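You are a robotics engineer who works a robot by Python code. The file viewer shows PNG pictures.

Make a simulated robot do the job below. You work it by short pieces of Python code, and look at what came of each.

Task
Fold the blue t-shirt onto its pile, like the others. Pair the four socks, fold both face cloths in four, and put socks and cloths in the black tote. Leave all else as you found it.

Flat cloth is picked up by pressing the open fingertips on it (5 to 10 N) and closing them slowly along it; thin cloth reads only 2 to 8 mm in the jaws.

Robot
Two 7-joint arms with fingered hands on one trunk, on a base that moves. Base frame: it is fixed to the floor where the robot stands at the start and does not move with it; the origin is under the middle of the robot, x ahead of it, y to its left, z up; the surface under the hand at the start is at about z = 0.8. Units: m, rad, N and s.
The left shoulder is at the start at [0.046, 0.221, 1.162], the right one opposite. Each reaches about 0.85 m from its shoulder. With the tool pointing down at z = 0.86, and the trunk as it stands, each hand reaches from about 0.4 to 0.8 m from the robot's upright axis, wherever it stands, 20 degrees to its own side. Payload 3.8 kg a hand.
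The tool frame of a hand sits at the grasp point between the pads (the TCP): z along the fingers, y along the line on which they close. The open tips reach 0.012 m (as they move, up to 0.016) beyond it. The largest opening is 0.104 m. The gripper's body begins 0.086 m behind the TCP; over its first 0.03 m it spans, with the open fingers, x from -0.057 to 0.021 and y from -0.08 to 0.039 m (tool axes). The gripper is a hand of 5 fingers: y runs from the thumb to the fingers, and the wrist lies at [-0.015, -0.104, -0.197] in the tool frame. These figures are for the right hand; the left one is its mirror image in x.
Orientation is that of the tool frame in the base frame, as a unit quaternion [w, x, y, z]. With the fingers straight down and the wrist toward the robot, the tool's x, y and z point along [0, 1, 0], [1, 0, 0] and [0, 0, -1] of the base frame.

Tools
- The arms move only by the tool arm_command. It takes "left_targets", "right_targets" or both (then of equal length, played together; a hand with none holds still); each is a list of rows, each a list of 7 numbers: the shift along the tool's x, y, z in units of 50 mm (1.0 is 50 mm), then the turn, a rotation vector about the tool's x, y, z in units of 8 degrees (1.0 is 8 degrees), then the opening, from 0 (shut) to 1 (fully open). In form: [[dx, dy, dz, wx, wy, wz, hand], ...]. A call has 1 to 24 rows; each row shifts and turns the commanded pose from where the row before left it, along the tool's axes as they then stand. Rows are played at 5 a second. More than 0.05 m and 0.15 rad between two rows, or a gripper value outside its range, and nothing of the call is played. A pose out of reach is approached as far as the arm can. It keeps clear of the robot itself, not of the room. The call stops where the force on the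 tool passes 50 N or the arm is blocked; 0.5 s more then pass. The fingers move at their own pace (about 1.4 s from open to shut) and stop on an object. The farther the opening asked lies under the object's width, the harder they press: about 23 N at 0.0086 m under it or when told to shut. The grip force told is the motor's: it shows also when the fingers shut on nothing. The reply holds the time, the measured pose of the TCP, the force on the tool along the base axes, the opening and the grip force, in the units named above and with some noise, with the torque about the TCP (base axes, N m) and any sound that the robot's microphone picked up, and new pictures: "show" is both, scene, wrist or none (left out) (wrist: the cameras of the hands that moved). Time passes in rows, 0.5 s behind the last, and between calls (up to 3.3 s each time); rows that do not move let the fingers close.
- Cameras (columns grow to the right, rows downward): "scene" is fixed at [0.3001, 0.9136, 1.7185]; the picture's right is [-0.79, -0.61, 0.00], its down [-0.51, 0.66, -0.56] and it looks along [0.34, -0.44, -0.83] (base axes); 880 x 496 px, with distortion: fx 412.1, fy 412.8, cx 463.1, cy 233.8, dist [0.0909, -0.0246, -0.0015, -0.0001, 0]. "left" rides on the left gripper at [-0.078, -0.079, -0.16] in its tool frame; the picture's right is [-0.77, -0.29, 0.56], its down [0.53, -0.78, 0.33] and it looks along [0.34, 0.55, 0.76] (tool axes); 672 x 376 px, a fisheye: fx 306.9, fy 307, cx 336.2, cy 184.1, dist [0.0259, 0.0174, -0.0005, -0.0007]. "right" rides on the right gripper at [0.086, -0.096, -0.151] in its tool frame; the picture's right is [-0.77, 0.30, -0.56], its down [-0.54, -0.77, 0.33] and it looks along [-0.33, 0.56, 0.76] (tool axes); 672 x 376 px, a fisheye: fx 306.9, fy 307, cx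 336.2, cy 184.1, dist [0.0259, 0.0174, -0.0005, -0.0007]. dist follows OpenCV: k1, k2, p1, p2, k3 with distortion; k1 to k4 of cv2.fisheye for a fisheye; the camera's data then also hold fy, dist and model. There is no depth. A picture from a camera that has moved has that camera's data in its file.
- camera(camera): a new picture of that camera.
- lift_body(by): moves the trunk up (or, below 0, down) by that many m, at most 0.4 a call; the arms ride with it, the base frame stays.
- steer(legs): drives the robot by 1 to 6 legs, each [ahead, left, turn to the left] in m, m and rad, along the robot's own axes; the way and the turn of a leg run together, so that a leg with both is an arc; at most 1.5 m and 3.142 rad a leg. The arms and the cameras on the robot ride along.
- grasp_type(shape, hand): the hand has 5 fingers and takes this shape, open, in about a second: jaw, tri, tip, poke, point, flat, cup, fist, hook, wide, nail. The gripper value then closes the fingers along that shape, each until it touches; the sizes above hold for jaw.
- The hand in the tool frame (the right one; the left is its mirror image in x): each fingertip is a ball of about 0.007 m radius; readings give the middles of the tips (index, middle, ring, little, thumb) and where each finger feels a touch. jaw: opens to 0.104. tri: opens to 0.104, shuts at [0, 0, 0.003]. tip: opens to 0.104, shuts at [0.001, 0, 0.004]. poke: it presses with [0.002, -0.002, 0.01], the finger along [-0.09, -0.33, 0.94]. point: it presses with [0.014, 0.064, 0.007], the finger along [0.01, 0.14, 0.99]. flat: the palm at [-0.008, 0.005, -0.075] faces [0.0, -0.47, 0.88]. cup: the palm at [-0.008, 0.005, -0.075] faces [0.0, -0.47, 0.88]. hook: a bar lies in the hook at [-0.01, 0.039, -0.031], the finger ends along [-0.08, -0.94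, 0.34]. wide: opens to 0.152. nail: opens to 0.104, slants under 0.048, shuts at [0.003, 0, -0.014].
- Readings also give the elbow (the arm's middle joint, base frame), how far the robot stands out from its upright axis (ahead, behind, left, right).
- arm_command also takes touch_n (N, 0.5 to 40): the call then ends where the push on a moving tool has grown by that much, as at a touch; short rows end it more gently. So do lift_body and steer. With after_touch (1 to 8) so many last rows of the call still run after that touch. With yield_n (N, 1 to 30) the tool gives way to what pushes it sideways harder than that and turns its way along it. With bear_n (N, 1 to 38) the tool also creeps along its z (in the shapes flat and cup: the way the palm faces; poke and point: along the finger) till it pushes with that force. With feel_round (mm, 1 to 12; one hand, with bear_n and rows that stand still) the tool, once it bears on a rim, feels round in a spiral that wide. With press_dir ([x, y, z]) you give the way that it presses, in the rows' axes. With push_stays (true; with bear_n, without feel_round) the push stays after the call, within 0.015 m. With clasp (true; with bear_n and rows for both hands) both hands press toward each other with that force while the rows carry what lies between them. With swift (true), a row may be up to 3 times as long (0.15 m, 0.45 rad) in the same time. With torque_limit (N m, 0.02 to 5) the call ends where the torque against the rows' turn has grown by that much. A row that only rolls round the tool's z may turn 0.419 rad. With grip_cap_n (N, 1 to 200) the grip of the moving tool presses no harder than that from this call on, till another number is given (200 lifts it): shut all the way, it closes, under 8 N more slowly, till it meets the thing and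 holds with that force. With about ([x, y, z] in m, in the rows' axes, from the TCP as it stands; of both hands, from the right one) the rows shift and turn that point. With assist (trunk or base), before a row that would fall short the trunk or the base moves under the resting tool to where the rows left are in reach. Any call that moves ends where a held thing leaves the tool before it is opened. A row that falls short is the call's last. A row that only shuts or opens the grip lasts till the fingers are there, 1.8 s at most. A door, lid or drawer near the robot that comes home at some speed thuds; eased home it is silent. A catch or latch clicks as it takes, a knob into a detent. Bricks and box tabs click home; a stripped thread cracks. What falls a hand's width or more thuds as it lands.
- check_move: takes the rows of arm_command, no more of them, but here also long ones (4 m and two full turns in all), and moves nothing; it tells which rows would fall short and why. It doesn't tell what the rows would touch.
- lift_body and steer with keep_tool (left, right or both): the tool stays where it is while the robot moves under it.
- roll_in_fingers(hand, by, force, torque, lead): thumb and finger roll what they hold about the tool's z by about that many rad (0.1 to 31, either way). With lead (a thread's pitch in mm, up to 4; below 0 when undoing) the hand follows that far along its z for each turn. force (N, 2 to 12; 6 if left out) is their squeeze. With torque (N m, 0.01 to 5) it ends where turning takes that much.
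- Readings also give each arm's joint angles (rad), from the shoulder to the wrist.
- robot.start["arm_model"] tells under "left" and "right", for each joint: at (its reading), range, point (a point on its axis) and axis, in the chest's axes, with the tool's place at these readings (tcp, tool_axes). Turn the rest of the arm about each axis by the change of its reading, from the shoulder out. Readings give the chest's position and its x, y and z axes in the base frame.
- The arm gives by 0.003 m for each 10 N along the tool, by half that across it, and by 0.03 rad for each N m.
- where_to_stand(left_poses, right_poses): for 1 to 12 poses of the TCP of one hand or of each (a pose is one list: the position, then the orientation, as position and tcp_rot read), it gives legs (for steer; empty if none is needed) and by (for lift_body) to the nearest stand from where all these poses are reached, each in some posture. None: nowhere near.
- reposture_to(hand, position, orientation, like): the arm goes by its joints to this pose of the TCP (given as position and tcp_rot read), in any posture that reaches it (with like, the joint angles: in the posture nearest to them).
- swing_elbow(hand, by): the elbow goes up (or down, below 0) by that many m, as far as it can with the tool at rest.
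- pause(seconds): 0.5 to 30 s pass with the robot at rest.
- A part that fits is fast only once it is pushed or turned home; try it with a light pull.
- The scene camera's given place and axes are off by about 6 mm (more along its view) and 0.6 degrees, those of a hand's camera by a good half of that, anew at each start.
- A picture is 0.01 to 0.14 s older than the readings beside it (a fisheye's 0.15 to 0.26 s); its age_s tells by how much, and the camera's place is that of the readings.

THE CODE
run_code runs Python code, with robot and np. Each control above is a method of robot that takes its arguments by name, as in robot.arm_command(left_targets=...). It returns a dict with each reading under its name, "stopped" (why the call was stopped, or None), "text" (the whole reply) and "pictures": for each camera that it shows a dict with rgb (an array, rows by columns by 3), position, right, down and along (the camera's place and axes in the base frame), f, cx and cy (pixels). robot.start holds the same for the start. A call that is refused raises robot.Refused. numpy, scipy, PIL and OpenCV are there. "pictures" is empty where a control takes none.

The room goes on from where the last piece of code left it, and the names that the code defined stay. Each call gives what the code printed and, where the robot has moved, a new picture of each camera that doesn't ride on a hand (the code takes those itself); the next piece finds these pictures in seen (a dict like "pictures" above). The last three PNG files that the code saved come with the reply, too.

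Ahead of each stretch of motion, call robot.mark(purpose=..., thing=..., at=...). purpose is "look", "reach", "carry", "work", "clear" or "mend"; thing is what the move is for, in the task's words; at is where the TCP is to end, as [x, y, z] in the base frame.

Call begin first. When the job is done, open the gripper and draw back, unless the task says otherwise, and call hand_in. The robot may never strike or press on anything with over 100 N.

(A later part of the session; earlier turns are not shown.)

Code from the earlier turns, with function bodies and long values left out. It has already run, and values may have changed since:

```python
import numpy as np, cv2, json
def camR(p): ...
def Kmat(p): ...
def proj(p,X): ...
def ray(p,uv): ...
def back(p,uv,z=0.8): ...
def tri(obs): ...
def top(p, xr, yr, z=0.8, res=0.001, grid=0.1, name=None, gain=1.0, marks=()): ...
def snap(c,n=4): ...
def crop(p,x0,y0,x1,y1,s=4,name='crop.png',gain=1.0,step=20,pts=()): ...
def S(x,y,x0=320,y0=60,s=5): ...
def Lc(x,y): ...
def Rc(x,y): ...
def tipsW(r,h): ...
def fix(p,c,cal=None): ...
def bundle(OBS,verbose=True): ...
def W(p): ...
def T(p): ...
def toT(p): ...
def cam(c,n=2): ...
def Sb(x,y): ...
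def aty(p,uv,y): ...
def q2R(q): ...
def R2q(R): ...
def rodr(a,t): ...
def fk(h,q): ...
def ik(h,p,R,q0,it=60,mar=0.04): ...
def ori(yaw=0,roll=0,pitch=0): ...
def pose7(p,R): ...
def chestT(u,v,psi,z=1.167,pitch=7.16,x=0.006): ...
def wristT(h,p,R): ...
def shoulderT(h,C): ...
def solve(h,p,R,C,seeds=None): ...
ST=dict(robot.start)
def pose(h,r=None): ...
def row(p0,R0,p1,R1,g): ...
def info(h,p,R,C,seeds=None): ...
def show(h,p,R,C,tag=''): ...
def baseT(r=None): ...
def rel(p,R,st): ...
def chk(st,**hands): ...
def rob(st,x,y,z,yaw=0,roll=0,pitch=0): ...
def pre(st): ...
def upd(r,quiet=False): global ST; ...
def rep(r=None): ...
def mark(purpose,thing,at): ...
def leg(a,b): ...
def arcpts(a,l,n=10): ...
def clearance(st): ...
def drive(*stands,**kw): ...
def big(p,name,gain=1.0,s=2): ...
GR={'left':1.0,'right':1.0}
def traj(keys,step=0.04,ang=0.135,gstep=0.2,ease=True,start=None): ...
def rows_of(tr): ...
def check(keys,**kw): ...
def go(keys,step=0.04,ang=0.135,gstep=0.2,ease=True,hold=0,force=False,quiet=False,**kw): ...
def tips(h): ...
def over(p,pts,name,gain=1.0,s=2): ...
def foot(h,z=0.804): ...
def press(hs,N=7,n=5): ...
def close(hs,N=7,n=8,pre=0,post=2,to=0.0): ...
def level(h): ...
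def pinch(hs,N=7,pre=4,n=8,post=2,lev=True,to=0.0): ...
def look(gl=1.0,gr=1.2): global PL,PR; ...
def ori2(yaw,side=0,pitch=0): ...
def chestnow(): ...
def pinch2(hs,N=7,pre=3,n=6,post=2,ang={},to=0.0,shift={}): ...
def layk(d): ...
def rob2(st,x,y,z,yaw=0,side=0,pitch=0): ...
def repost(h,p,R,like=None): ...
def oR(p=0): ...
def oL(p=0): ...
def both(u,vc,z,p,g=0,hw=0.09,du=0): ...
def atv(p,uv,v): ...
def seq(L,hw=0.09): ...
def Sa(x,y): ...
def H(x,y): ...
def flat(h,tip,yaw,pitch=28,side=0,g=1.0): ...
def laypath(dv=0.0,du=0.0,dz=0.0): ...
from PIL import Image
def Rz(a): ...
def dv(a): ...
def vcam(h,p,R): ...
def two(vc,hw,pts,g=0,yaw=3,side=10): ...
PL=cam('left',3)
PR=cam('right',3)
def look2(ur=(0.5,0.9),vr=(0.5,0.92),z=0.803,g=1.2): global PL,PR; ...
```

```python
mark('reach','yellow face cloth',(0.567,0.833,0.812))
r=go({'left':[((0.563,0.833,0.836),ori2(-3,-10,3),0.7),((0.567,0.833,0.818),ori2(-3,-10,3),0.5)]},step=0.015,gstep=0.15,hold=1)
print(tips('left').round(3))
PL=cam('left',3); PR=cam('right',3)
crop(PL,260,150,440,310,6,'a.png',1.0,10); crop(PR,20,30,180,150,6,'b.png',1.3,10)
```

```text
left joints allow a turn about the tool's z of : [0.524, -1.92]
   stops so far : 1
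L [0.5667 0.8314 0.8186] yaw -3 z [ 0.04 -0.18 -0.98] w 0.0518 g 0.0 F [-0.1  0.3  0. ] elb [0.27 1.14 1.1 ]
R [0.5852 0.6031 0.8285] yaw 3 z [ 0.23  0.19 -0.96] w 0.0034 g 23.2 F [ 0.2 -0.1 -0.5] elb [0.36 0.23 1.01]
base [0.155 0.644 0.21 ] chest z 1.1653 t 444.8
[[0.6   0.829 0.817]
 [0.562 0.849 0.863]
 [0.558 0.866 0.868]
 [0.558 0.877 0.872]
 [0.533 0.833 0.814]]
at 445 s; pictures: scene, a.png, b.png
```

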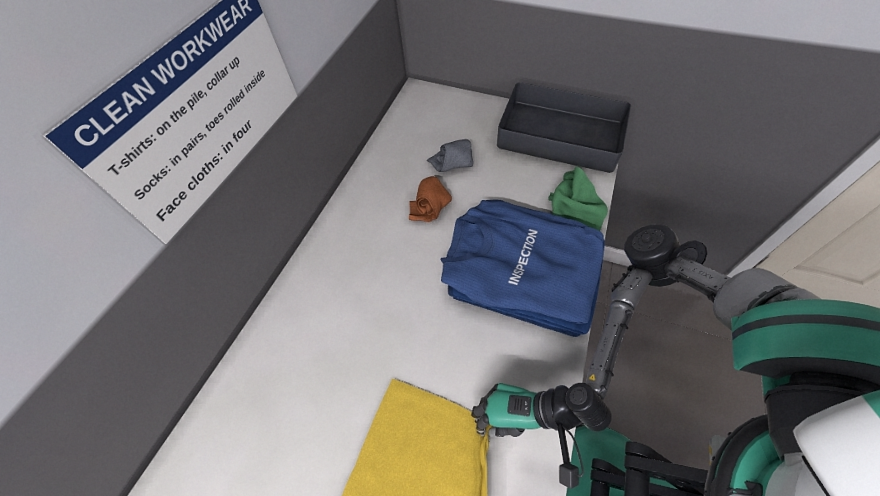

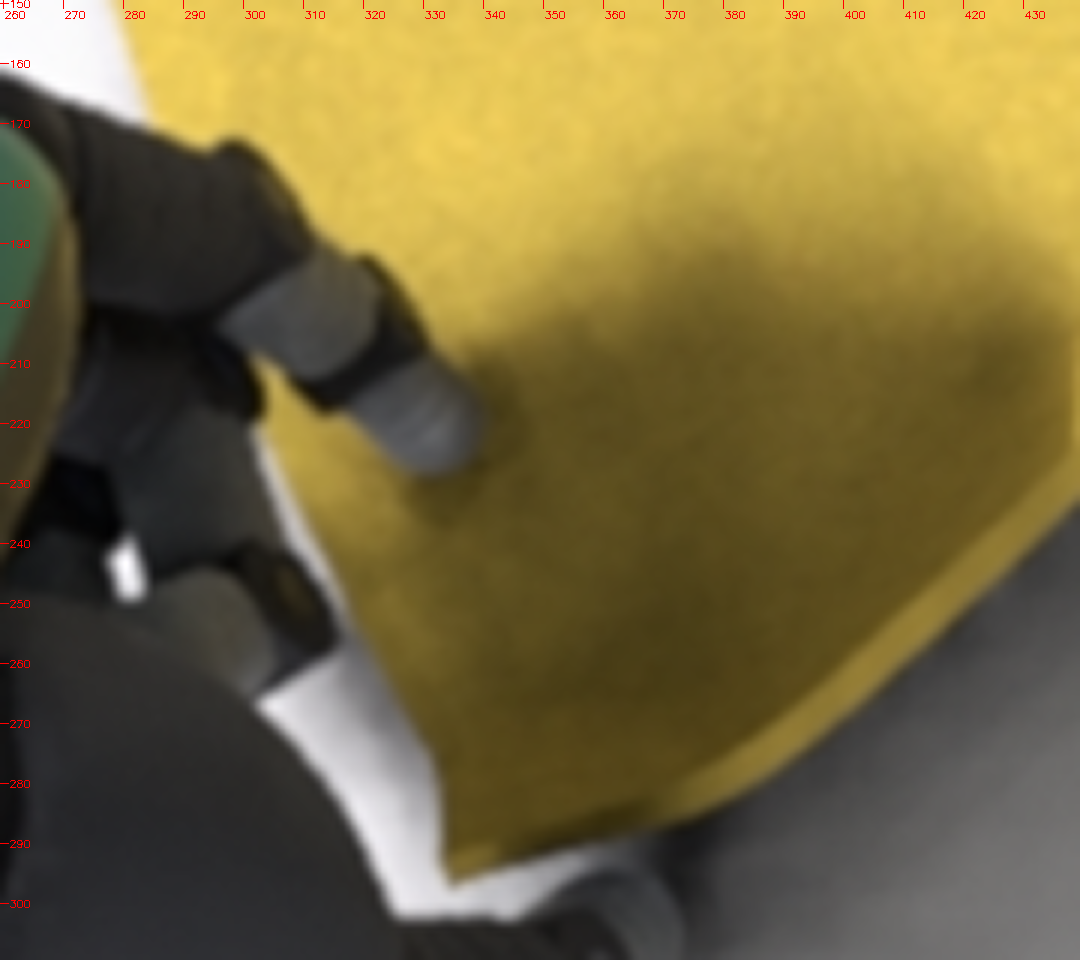

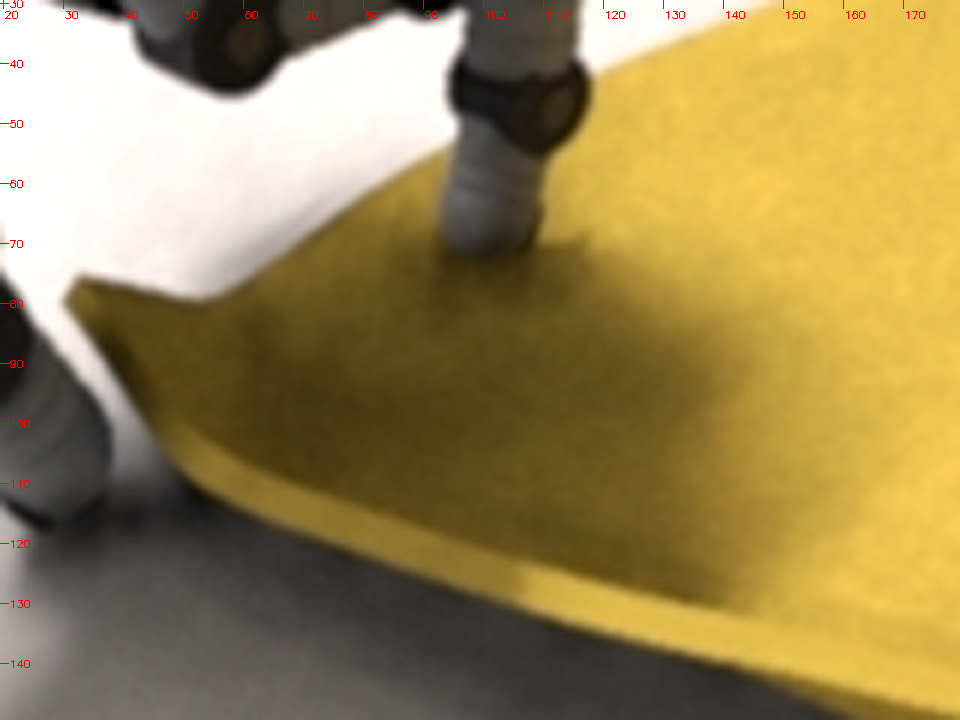

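```python
mark('reach','yellow face cloth',(0.567,0.832,0.812))
r=pinch2(['left'],N=5,pre=4,n=6,post=3)
print(tips('left').round(3))
PL=cam('left',3); PR=cam('right',3)
crop(PL,260,150,440,310,6,'a.png',1.3,10); crop(PR,20,30,180,150,6,'b.png',1.3,10)
a=top(PL,(0.5,0.9),(0.5,0.92),0.803,0.0007,0.05,None,1.2); b=top(PR,(0.5,0.9),(0.5,0.92),0.803,0.0007,0.05,None,1.2)
Image.fromarray(np.hstack([a,b])).save('c.png')
```

```text
left_mean force : [-0.5, 0.39, 4.51]
   right_mean force : [-0.01, -0.12, -0.5]
   left joints allow a turn about the tool's z of : [0.524, -1.92]
   stops so far : 1
L [0.5676 0.8302 0.8164] yaw -3 z [ 0.05 -0.18 -0.98] w 0.0106 g 23.2 F [ 0.3 -0.   5.3] elb [0.27 1.14 1.1 ]
R [0.5849 0.6028 0.8287] yaw 3 z [ 0.23  0.19 -0.96] w 0.0034 g 22.7 F [ 0.  -0.2 -0.5] elb [0.36 0.23 1.01]
base [0.155 0.644 0.21 ] chest z 1.1653 t 450.8
[[0.576 0.828 0.815]
 [0.562 0.849 0.873]
 [0.562 0.866 0.876]
 [0.561 0.88  0.879]
 [0.561 0.832 0.815]]
at 451 s; pictures: scene, a.png, b.png, c.png
```

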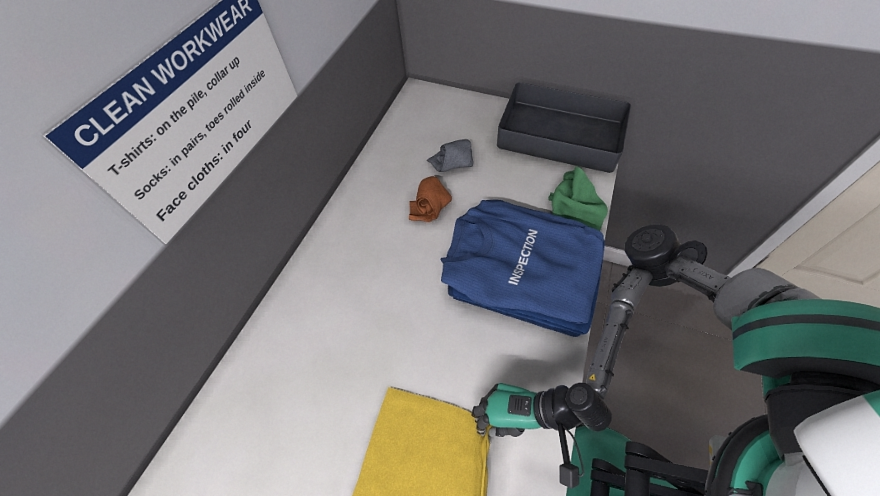

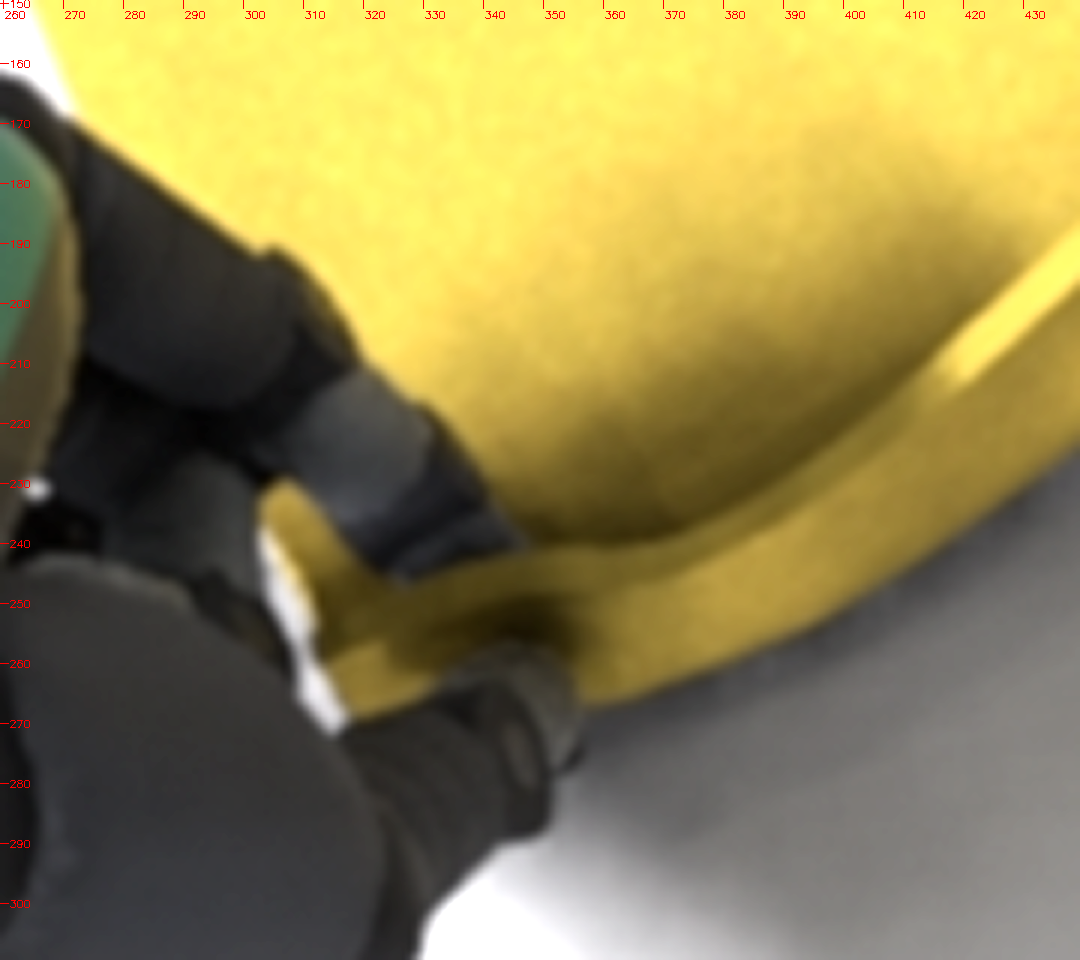

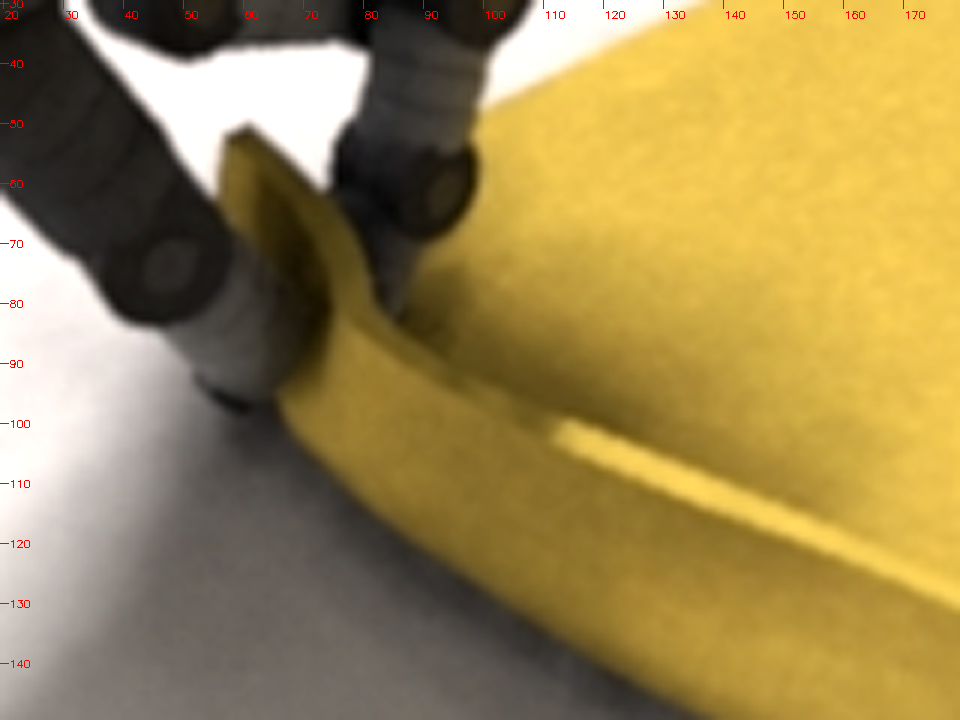

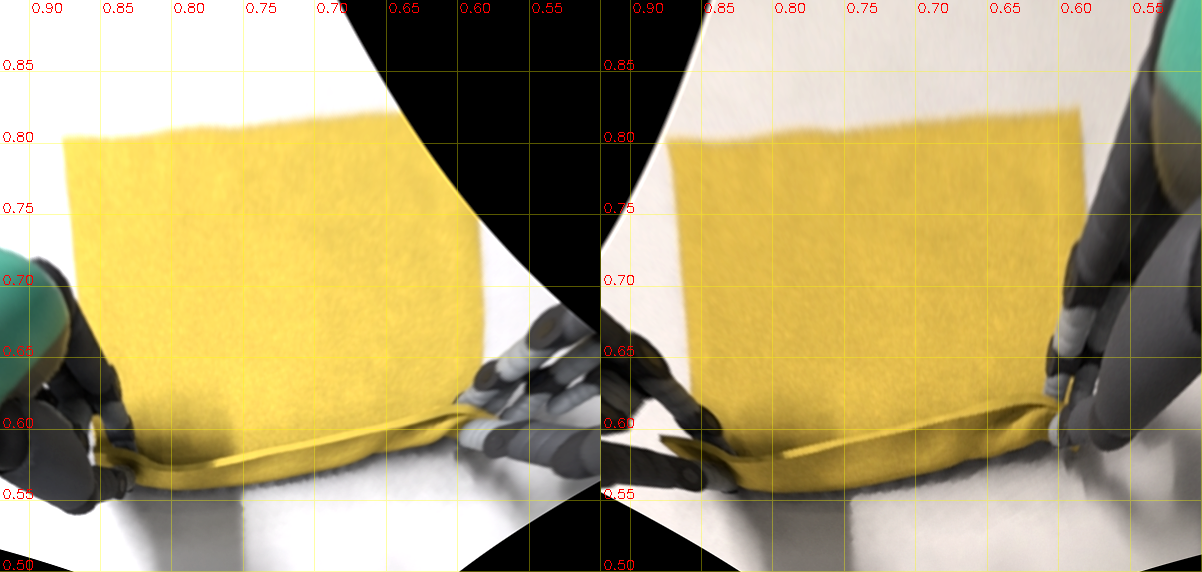

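```python
def fk(pts,yl=1,yr=7):
    # pts: (fraction along, z, pitch[,g])
    L0=np.array([0.567,0.830]);L1=np.array([0.777,0.846]);R0=np.array([0.585,0.603]);R1=np.array([0.803,0.612])
    K={'left':[],'right':[]}
    for q in pts:
        f,z,pi=q[:3]; g=q[3] if len(q)>3 else 0
        K['left'].append((np.r_[L0+(L1-L0)*f,z],ori2(yl,-10,pi),g)); K['right'].append((np.r_[R0+(R1-R0)*f,z],ori2(yr,10,pi),g))
    return K
for pe in (-35,-28,-20):
    print(pe,check(fk([(0.1,0.865,0),(0.45,0.905,-10),(0.8,0.875,pe+5),(1,0.835,pe),(1.1,0.845,pe+5,0.35),(1.15,0.88,pe+10,0.45)])))
```

```text
-35 (12, 'right hand would fall short: row 9 (row 9: the arm is stretched; short by 0.031 m and 0.035 rad; the last pose is in reach with the trunk moved by -0.05 m; with assist the robot looks for a place from which the rows are in reach)')
-28 (12, 'right hand would fall short: row 9 (row 9: the arm is stretched; short by 0.007 m and 0.0 rad; another posture of the arm reaches the last pose; with assist the robot looks for a place from which the rows are in reach)')
-20 (12, 'every row is in reach')
at 451 s; pictures: scene
```

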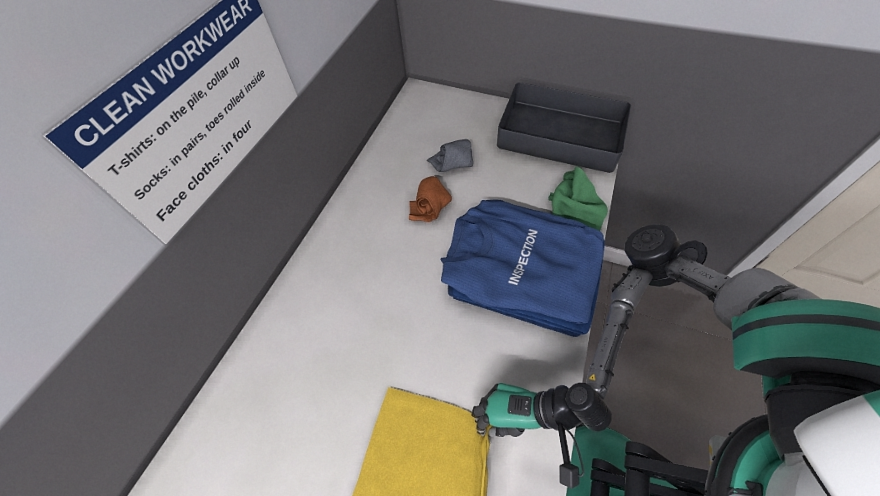

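```python
mark('work','yellow face cloth',(0.77,0.61,0.865))
r=go(fk([(0.1,0.862,2),(0.45,0.90,-10),(0.85,0.866,-20)]),step=0.025)
look2((0.55,0.95),(0.5,0.92))
```

```text
left joints allow a turn about the tool's z of : [1.222, -1.571]
   right joints allow a turn about the tool's z of : [0.873, -1.047]
   stops so far : 1
L [0.7448 0.8438 0.8626] yaw 1 z [-0.34 -0.18 -0.92] w 0.0085 g 22.9 F [-0.1  0.8 -0.7] elb [0.42 1.04 1.08]
R [0.7707 0.6113 0.8663] yaw 7 z [-0.35  0.13 -0.93] w 0.0034 g 22.5 F [-0.3  0.1  0.1] elb [0.48 0.37 1.07]
base [0.155 0.644 0.21 ] chest z 1.1658 t 453.5
at 454 s; pictures: scene, a.png, b.png, c.png
```

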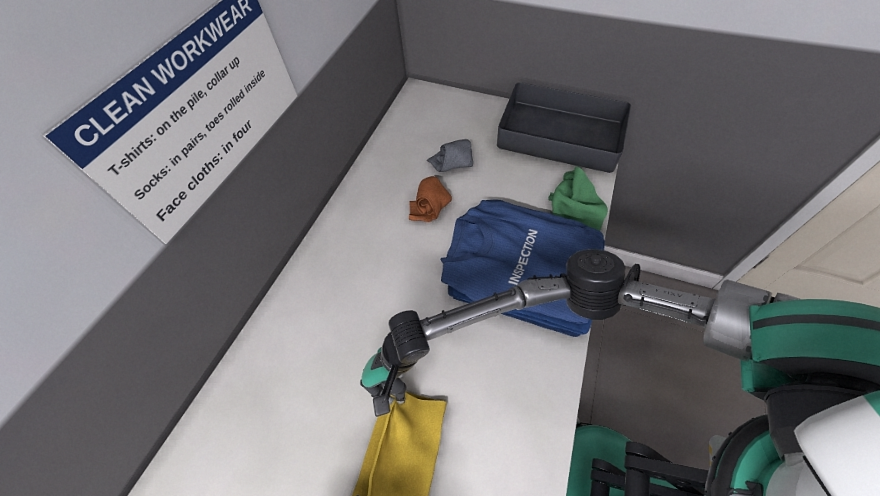

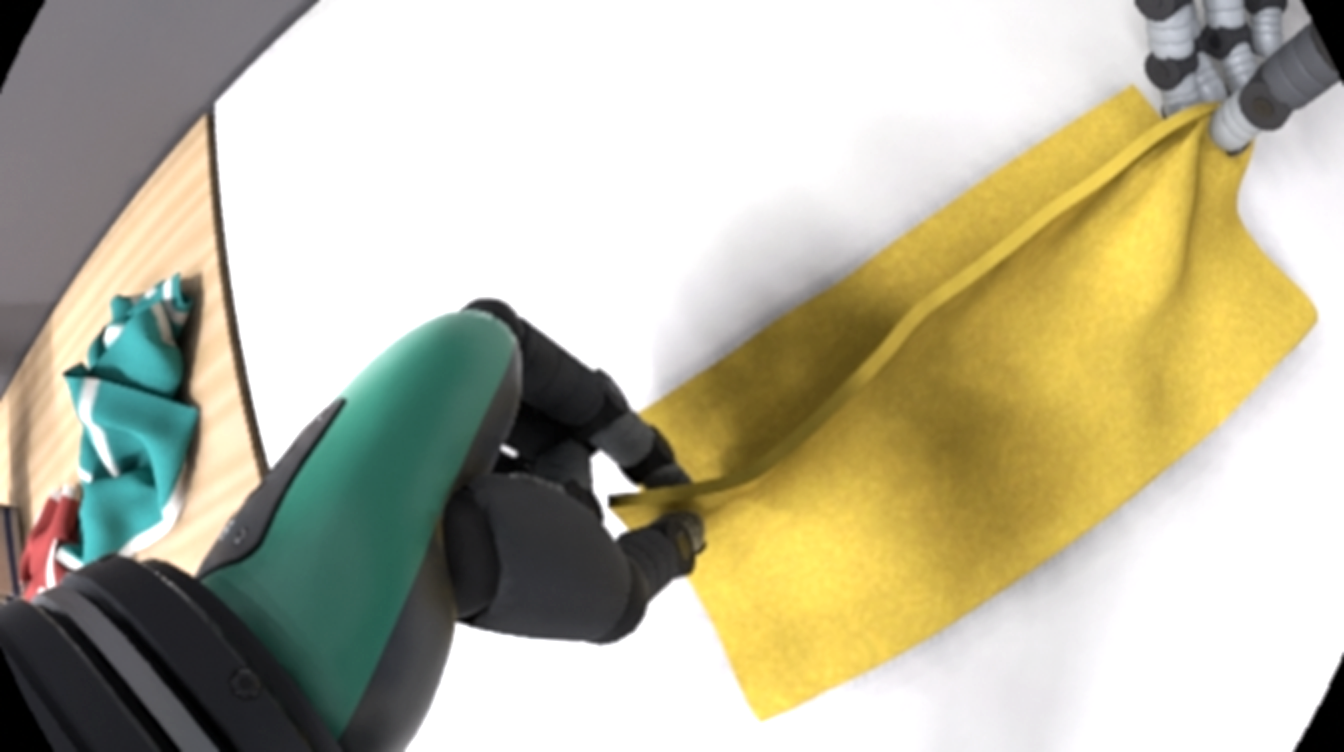

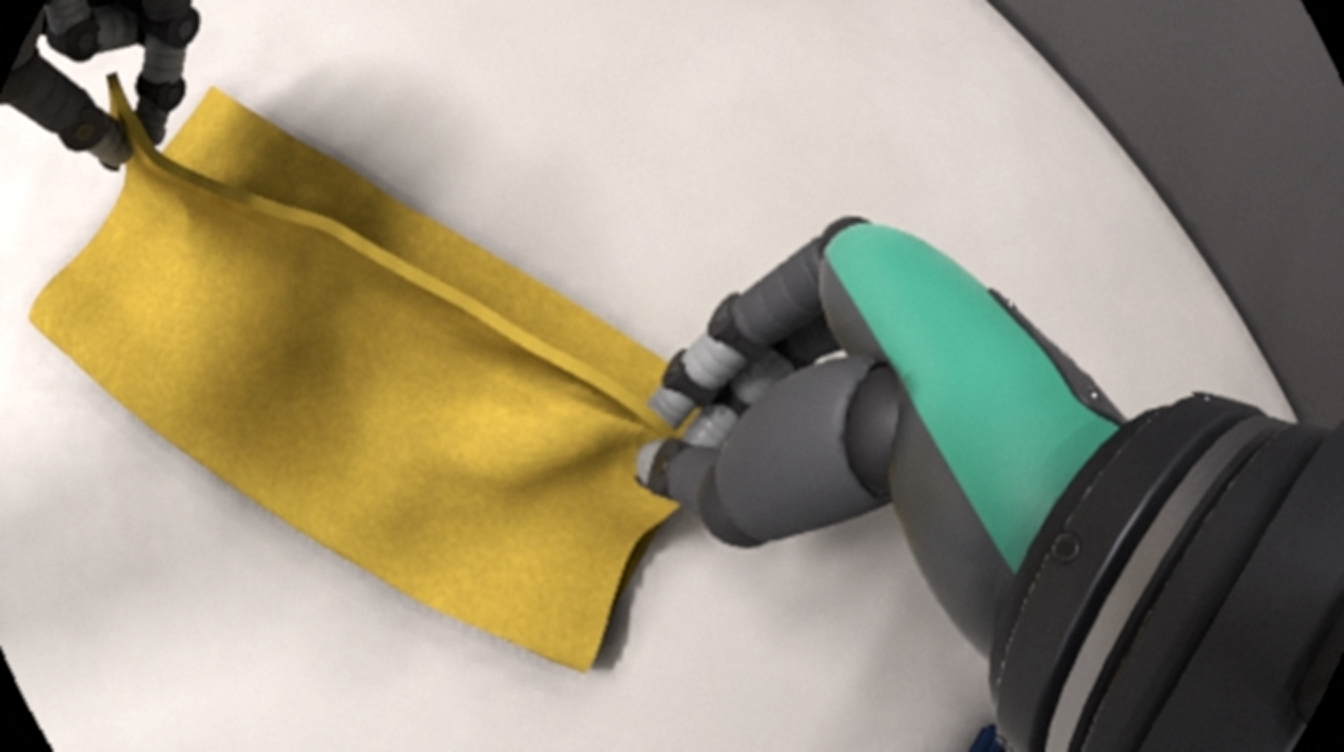

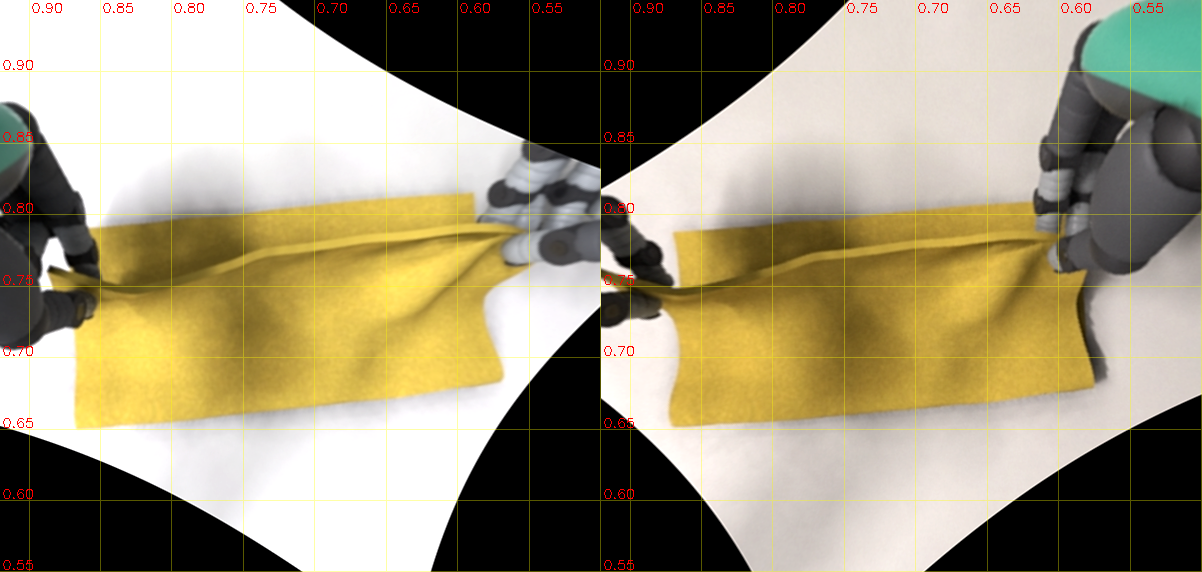

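```python
mark('work','yellow face cloth',(0.796,0.612,0.831))
def LR(l,r_,pi,g,yl=1,yr=7): return (l,ori2(yl,-10,pi),g),(r_,ori2(yr,10,pi),g)
def K2(rows): return {'left':[a for a,b in rows],'right':[b for a,b in rows]}
r=go(K2([LR((0.758,0.846,0.848),(0.787,0.611,0.85),-23,0),LR((0.765,0.847,0.831),(0.797,0.611,0.831),-25,0)]),step=0.015,quiet=True)
mark('clear','yellow face cloth',(0.80,0.611,0.875))
r=go(K2([LR((0.768,0.847,0.834),(0.80,0.611,0.834),-21,0.3),LR((0.774,0.847,0.841),(0.805,0.611,0.841),-15,0.55),LR((0.775,0.85,0.875),(0.805,0.608,0.875),-6,0.6)]),step=0.02,gstep=0.15)
look2((0.55,0.95),(0.5,0.92))
```

```text
left joints allow a turn about the tool's z of : [1.396, -1.745]
   right joints allow a turn about the tool's z of : [1.222, -1.047]
   stops so far : 1
L [0.7754 0.8508 0.875 ] yaw 1 z [-0.1  -0.17 -0.98] w 0.0581 g 0.1 F [ 0.2  0.3 -0.6] elb [0.4  1.06 1.08]
R [0.8042 0.6076 0.8754] yaw 7 z [-0.12  0.16 -0.98] w 0.0566 g 0.0 F [-0.3 -0.2  0. ] elb [0.47 0.34 1.07]
base [0.155 0.644 0.21 ] chest z 1.1654 t 456.8
at 457 s; pictures: scene, a.png, b.png, c.png
```

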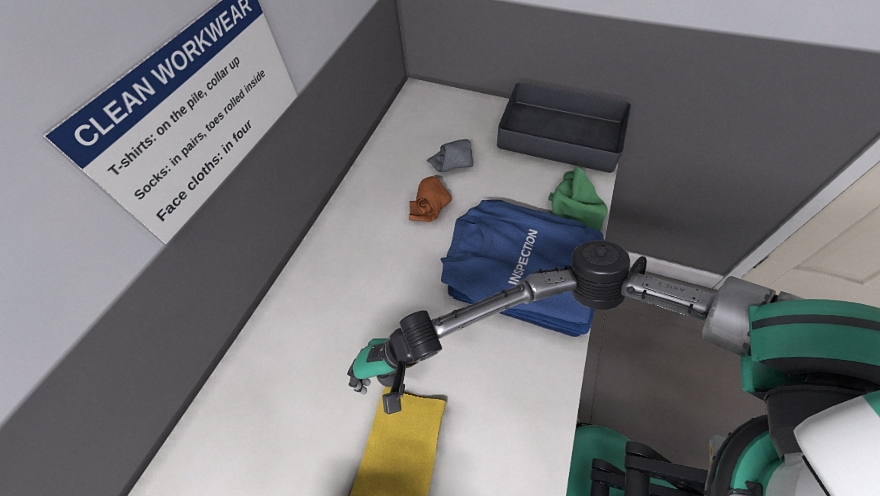

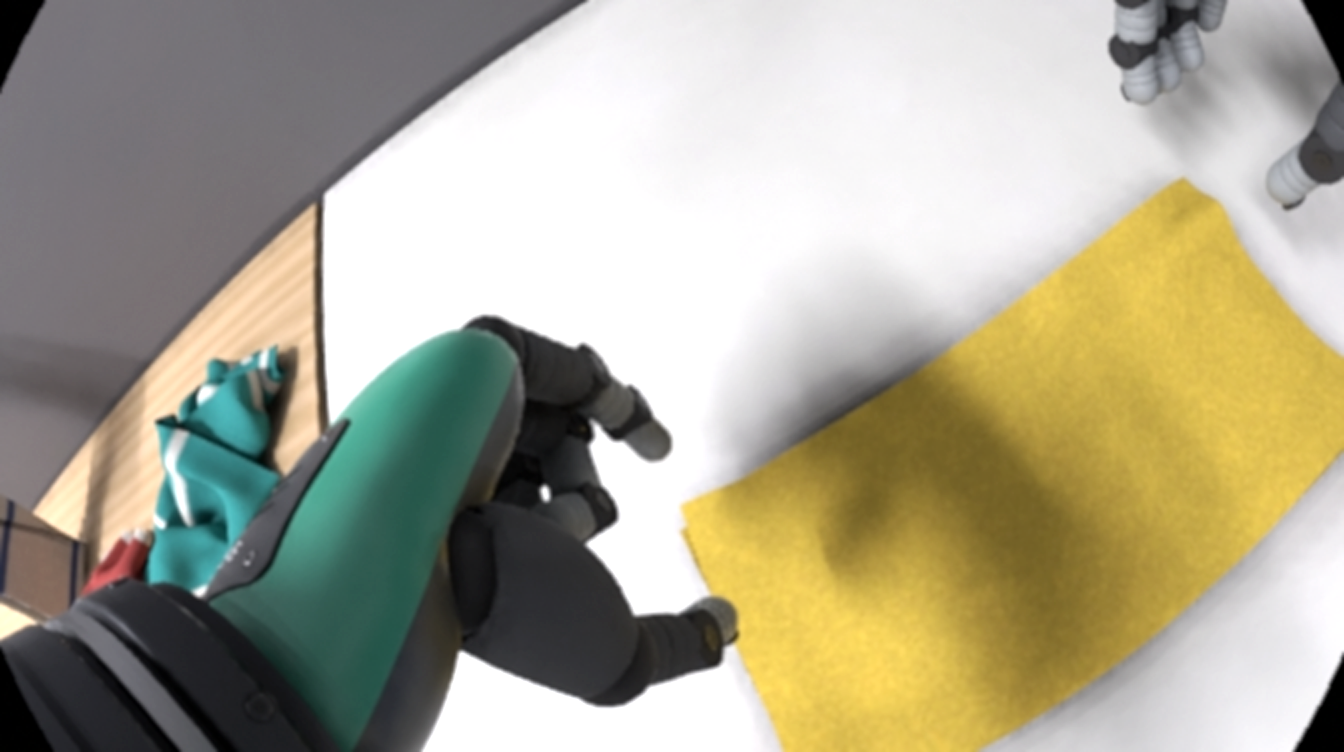

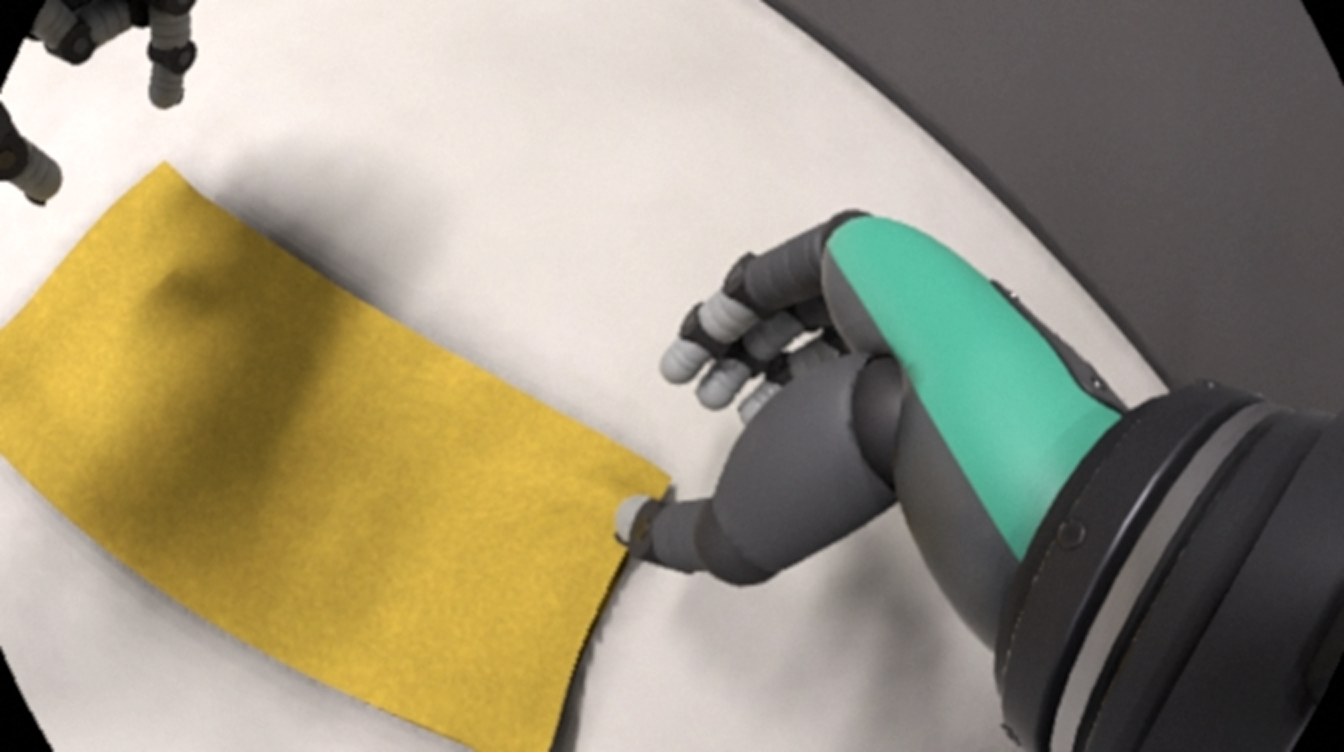

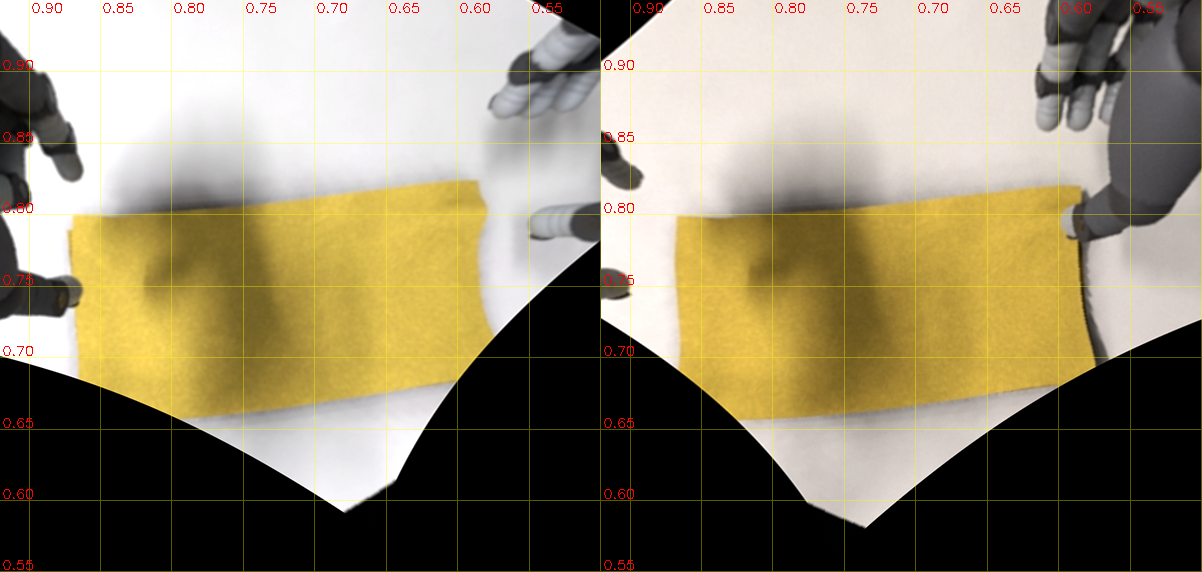

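```python
PS=cam('scene',3)
a=top(PS,(0.62,0.88),(0.52,0.78),0.808,0.0005,0.05,None,1.2); b=top(PR,(0.62,0.88),(0.52,0.78),0.808,0.0005,0.05,None,1.2)
Image.fromarray(np.hstack([a,b])).save('a.png')
crop(PR,240,210,380,376,6,'b.png',1.5,10)
Y=-85
def f2(s,z,pi,g,side=0): 
    c=np.array([0.750,0.586]); d=np.array([-np.sin(np.radians(5)),np.cos(np.radians(5))])
    return (np.r_[c+d*s,z],ori2(Y,side,pi),g)
for sd in (0,8,15):
    print(sd,check({'left':[((0.77,0.74,0.885),ori2(-45,sd/2,0),0.6),f2(0.024,0.85,-2,0.55,sd),f2(0.024,0.817,-2,0.55,sd),f2(0.05,0.87,5,0,sd),f2(0.14,0.91,18,0,sd),f2(0.25,0.85,35,0,sd),f2(0.28,0.85,25,0.5,sd)],
      'right':[((0.75,0.5,0.93),ori2(5,5,0),0.6)]+[((0.68,0.36,0.98),ori2(0,0,0),0.6)]*6}))
```

```text
0 (25, 'every row is in reach')
8 (25, 'every row is in reach')
15 (25, 'every row is in reach')
at 457 s; pictures: scene, a.png, b.png
```

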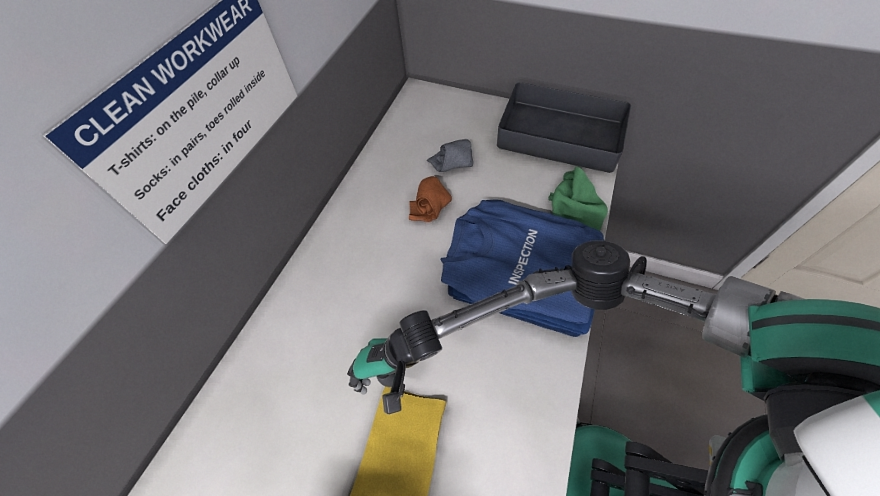

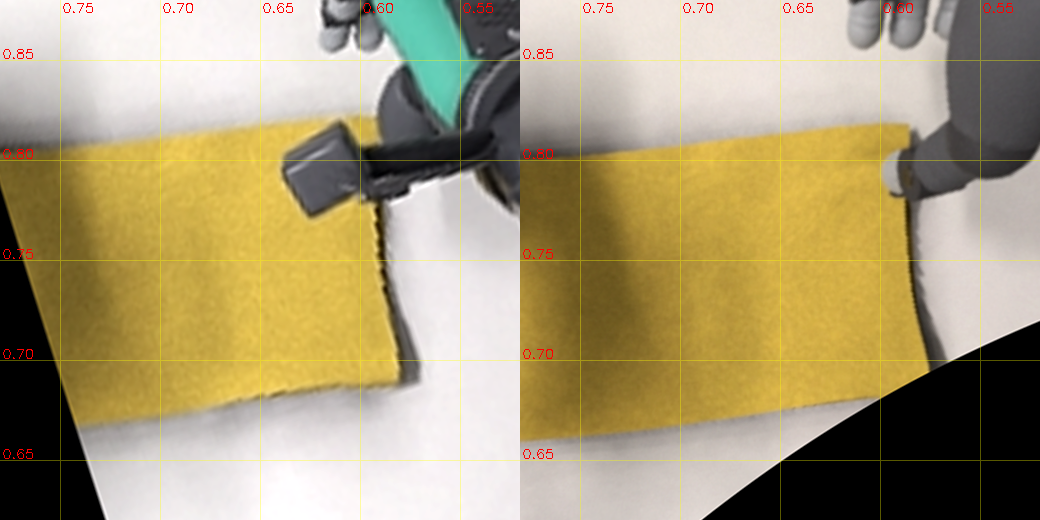

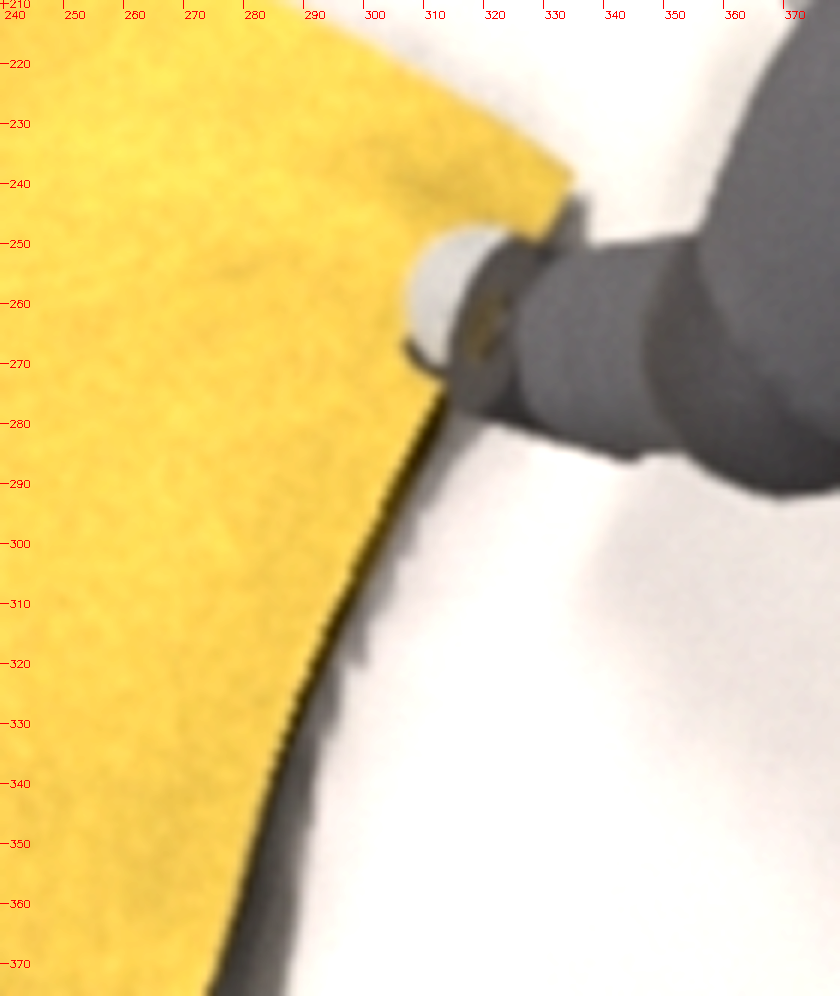

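```python
def f2(s,z,pi,g,side=0): 
    c=np.array([0.747,0.585]); d=np.array([-np.sin(np.radians(5)),np.cos(np.radians(5))])
    return (np.r_[c+d*s,z],ori2(Y,side,pi),g)
mark('reach','yellow face cloth',f2(0.024,0.822,-5,0.55)[0])
r=upd(robot.grasp_type(shape='jaw',hand='left'),quiet=True); GR['left']=1.0
r=go({'left':[((0.765,0.77,0.885),ori2(-35,-5,-4),0.8),f2(0.035,0.86,-5,0.55),f2(0.024,0.826,-5,0.55)],
      'right':[((0.77,0.49,0.925),ori2(5,5,-3),0.6),((0.72,0.38,0.965),ori2(0,0,0),0.6),((0.71,0.37,0.97),ori2(0,0,0),0.6)]},hold=1)
print(tips('left').round(3))
PL=cam('left',3); PR=cam('right',3); PS=cam('scene',3)
crop(PL,220,120,480,360,4,'a.png',1.3,10); big(PR,'b.png',1.2)
```

```text
left joints allow a turn about the tool's z of : [0.175, -2.443]
   right joints allow a turn about the tool's z of : [2.793, -2.443]
   stops so far : 1
L [0.7445 0.6102 0.8252] yaw -85 z [-0.01  0.09 -1.  ] w 0.0563 g 0.1 F [-1.6  0.7  1.2] elb [0.48 0.88 1.06]
R [0.7106 0.37   0.9696] yaw 0 z [ 0. -0. -1.] w 0.0614 g 0.0 F [ 0.   0.4 -0.1] elb [0.34 0.17 1.12]
base [0.155 0.644 0.21 ] chest z 1.1653 t 461.0
[[0.742 0.574 0.818]
 [0.759 0.576 0.818]
 [0.775 0.577 0.823]
 [0.791 0.576 0.834]
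 [0.741 0.646 0.825]]
at 461 s; pictures: scene, a.png, b.png
```

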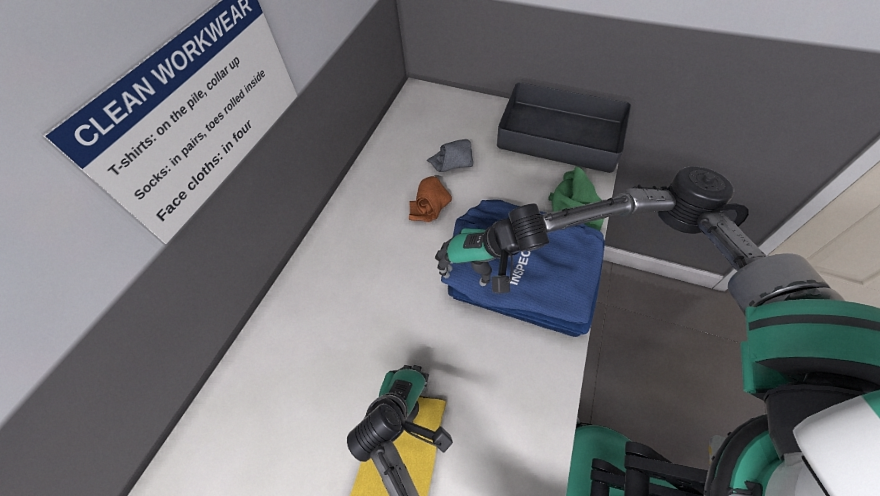

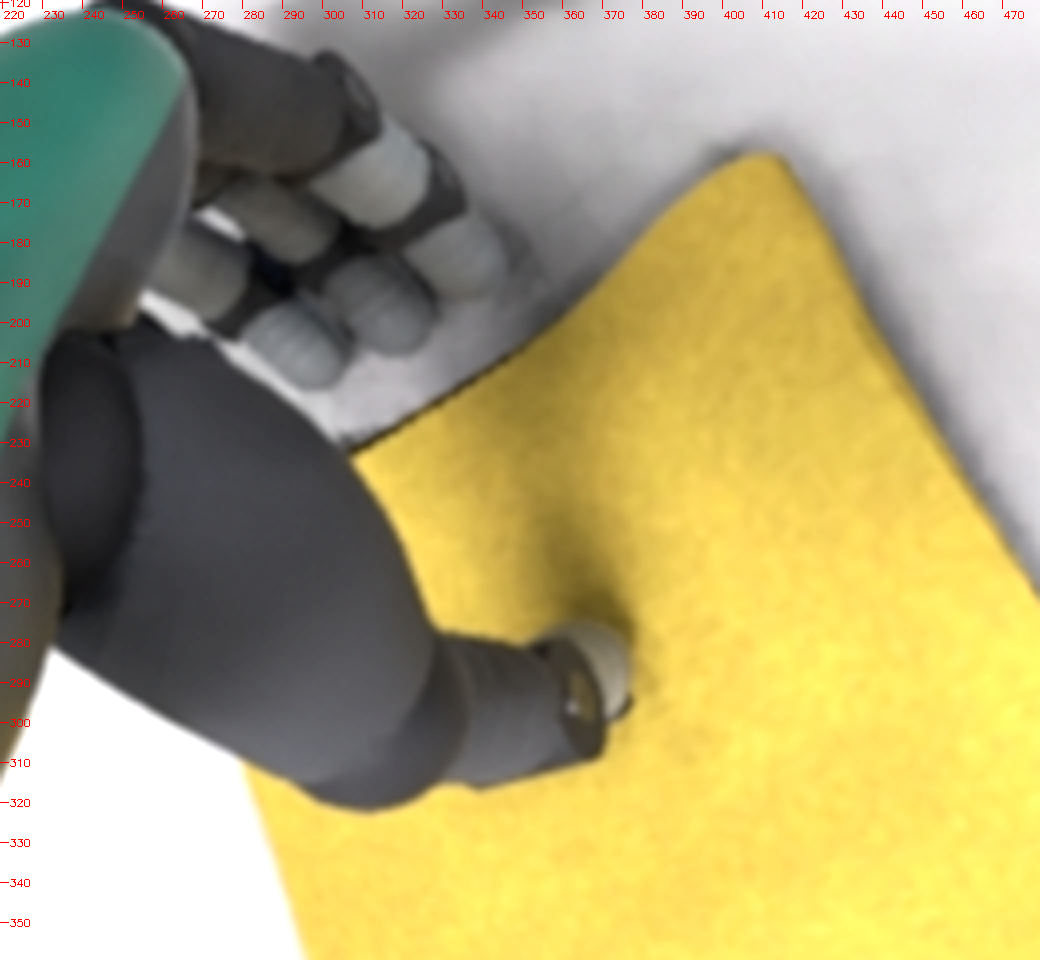

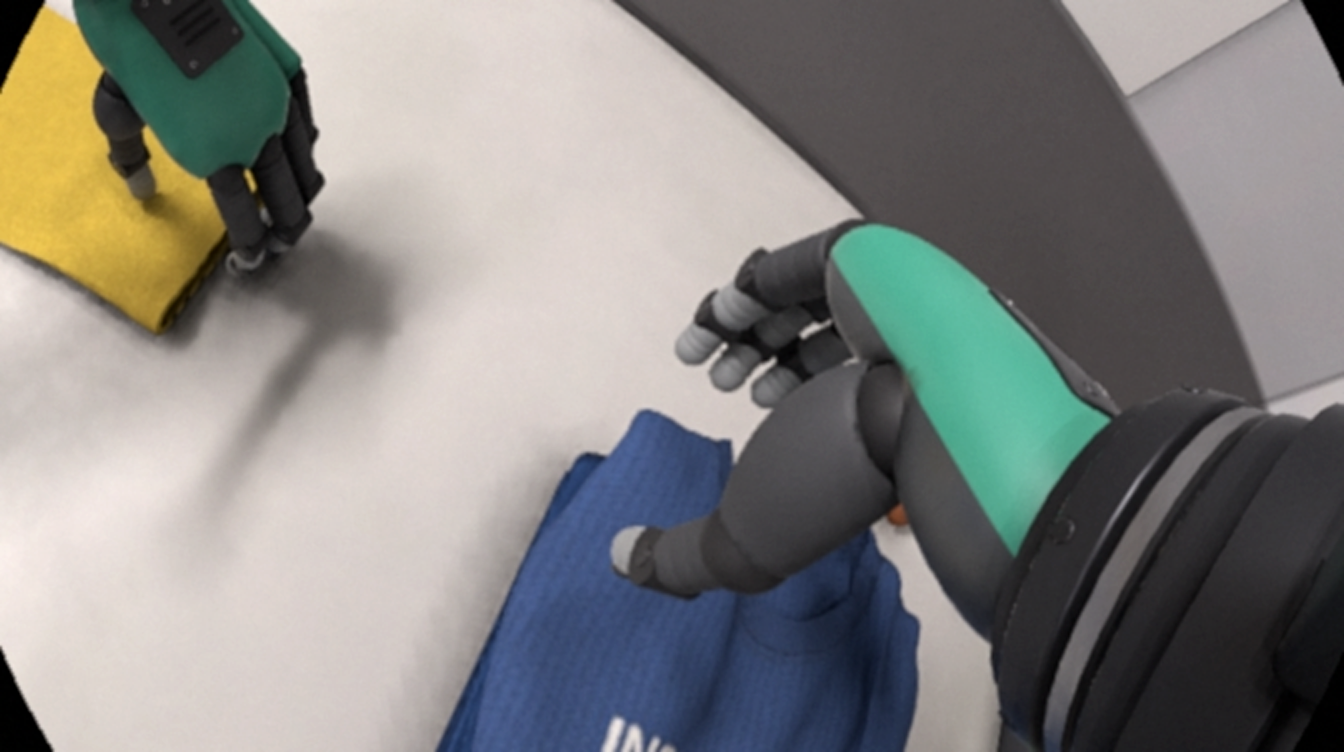

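```python
M0=np.array(ST['left_moment']); F0=np.array(ST['left_force'])
mark('reach','yellow face cloth',(0.745,0.61,0.817))
r=upd(robot.arm_command(bear_n=7,left_targets=[[0,0,0,2/8,0,0,0.55]]+[[0,0,0,0,0,0,0.55]]*4))
M=T(np.array(ST['left_moment'])-M0); F=T(np.array(ST['left_force'])-F0); print(F,M,np.array([-M[1],M[0]])/F[2]); print(r.get('left_touch')); print(tips('left').round(3))
```

```text
left_mean force : [-1.16, -0.34, 3.68]
   left_touch : [[-0.0097, 0.0382, 0.0108], [0.008, 0.0344, 0.0117], None, None, None]
   right_mean force : [-0.09, 0.09, -0.03]
   left joints allow a turn about the tool's z of : [0.175, -2.443]
   stops so far : 1
L [0.7447 0.6094 0.8209] yaw -85 z [-0.01  0.12 -0.99] w 0.0560 g 0.1 F [-1.2  0.4  6.5] elb [0.48 0.87 1.06]
R [0.7102 0.3699 0.9696] yaw 0 z [ 0. -0. -1.] w 0.0614 g 0.1 F [-0.  -0.1  0.1] elb [0.34 0.17 1.12]
base [0.155 0.644 0.21 ] chest z 1.1653 t 462.2
[ 0.34367591 -0.22778689  5.3       ] [-0.14689678  0.09445283 -0.03      ] [-0.01782129 -0.02771637]
[[-0.0097, 0.0382, 0.0108], [0.008, 0.0344, 0.0117], None, None, None]
[[0.742 0.575 0.813]
 [0.759 0.575 0.813]
 [0.775 0.576 0.817]
 [0.791 0.574 0.829]
 [0.742 0.645 0.822]]
at 462 s; pictures: scene
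```

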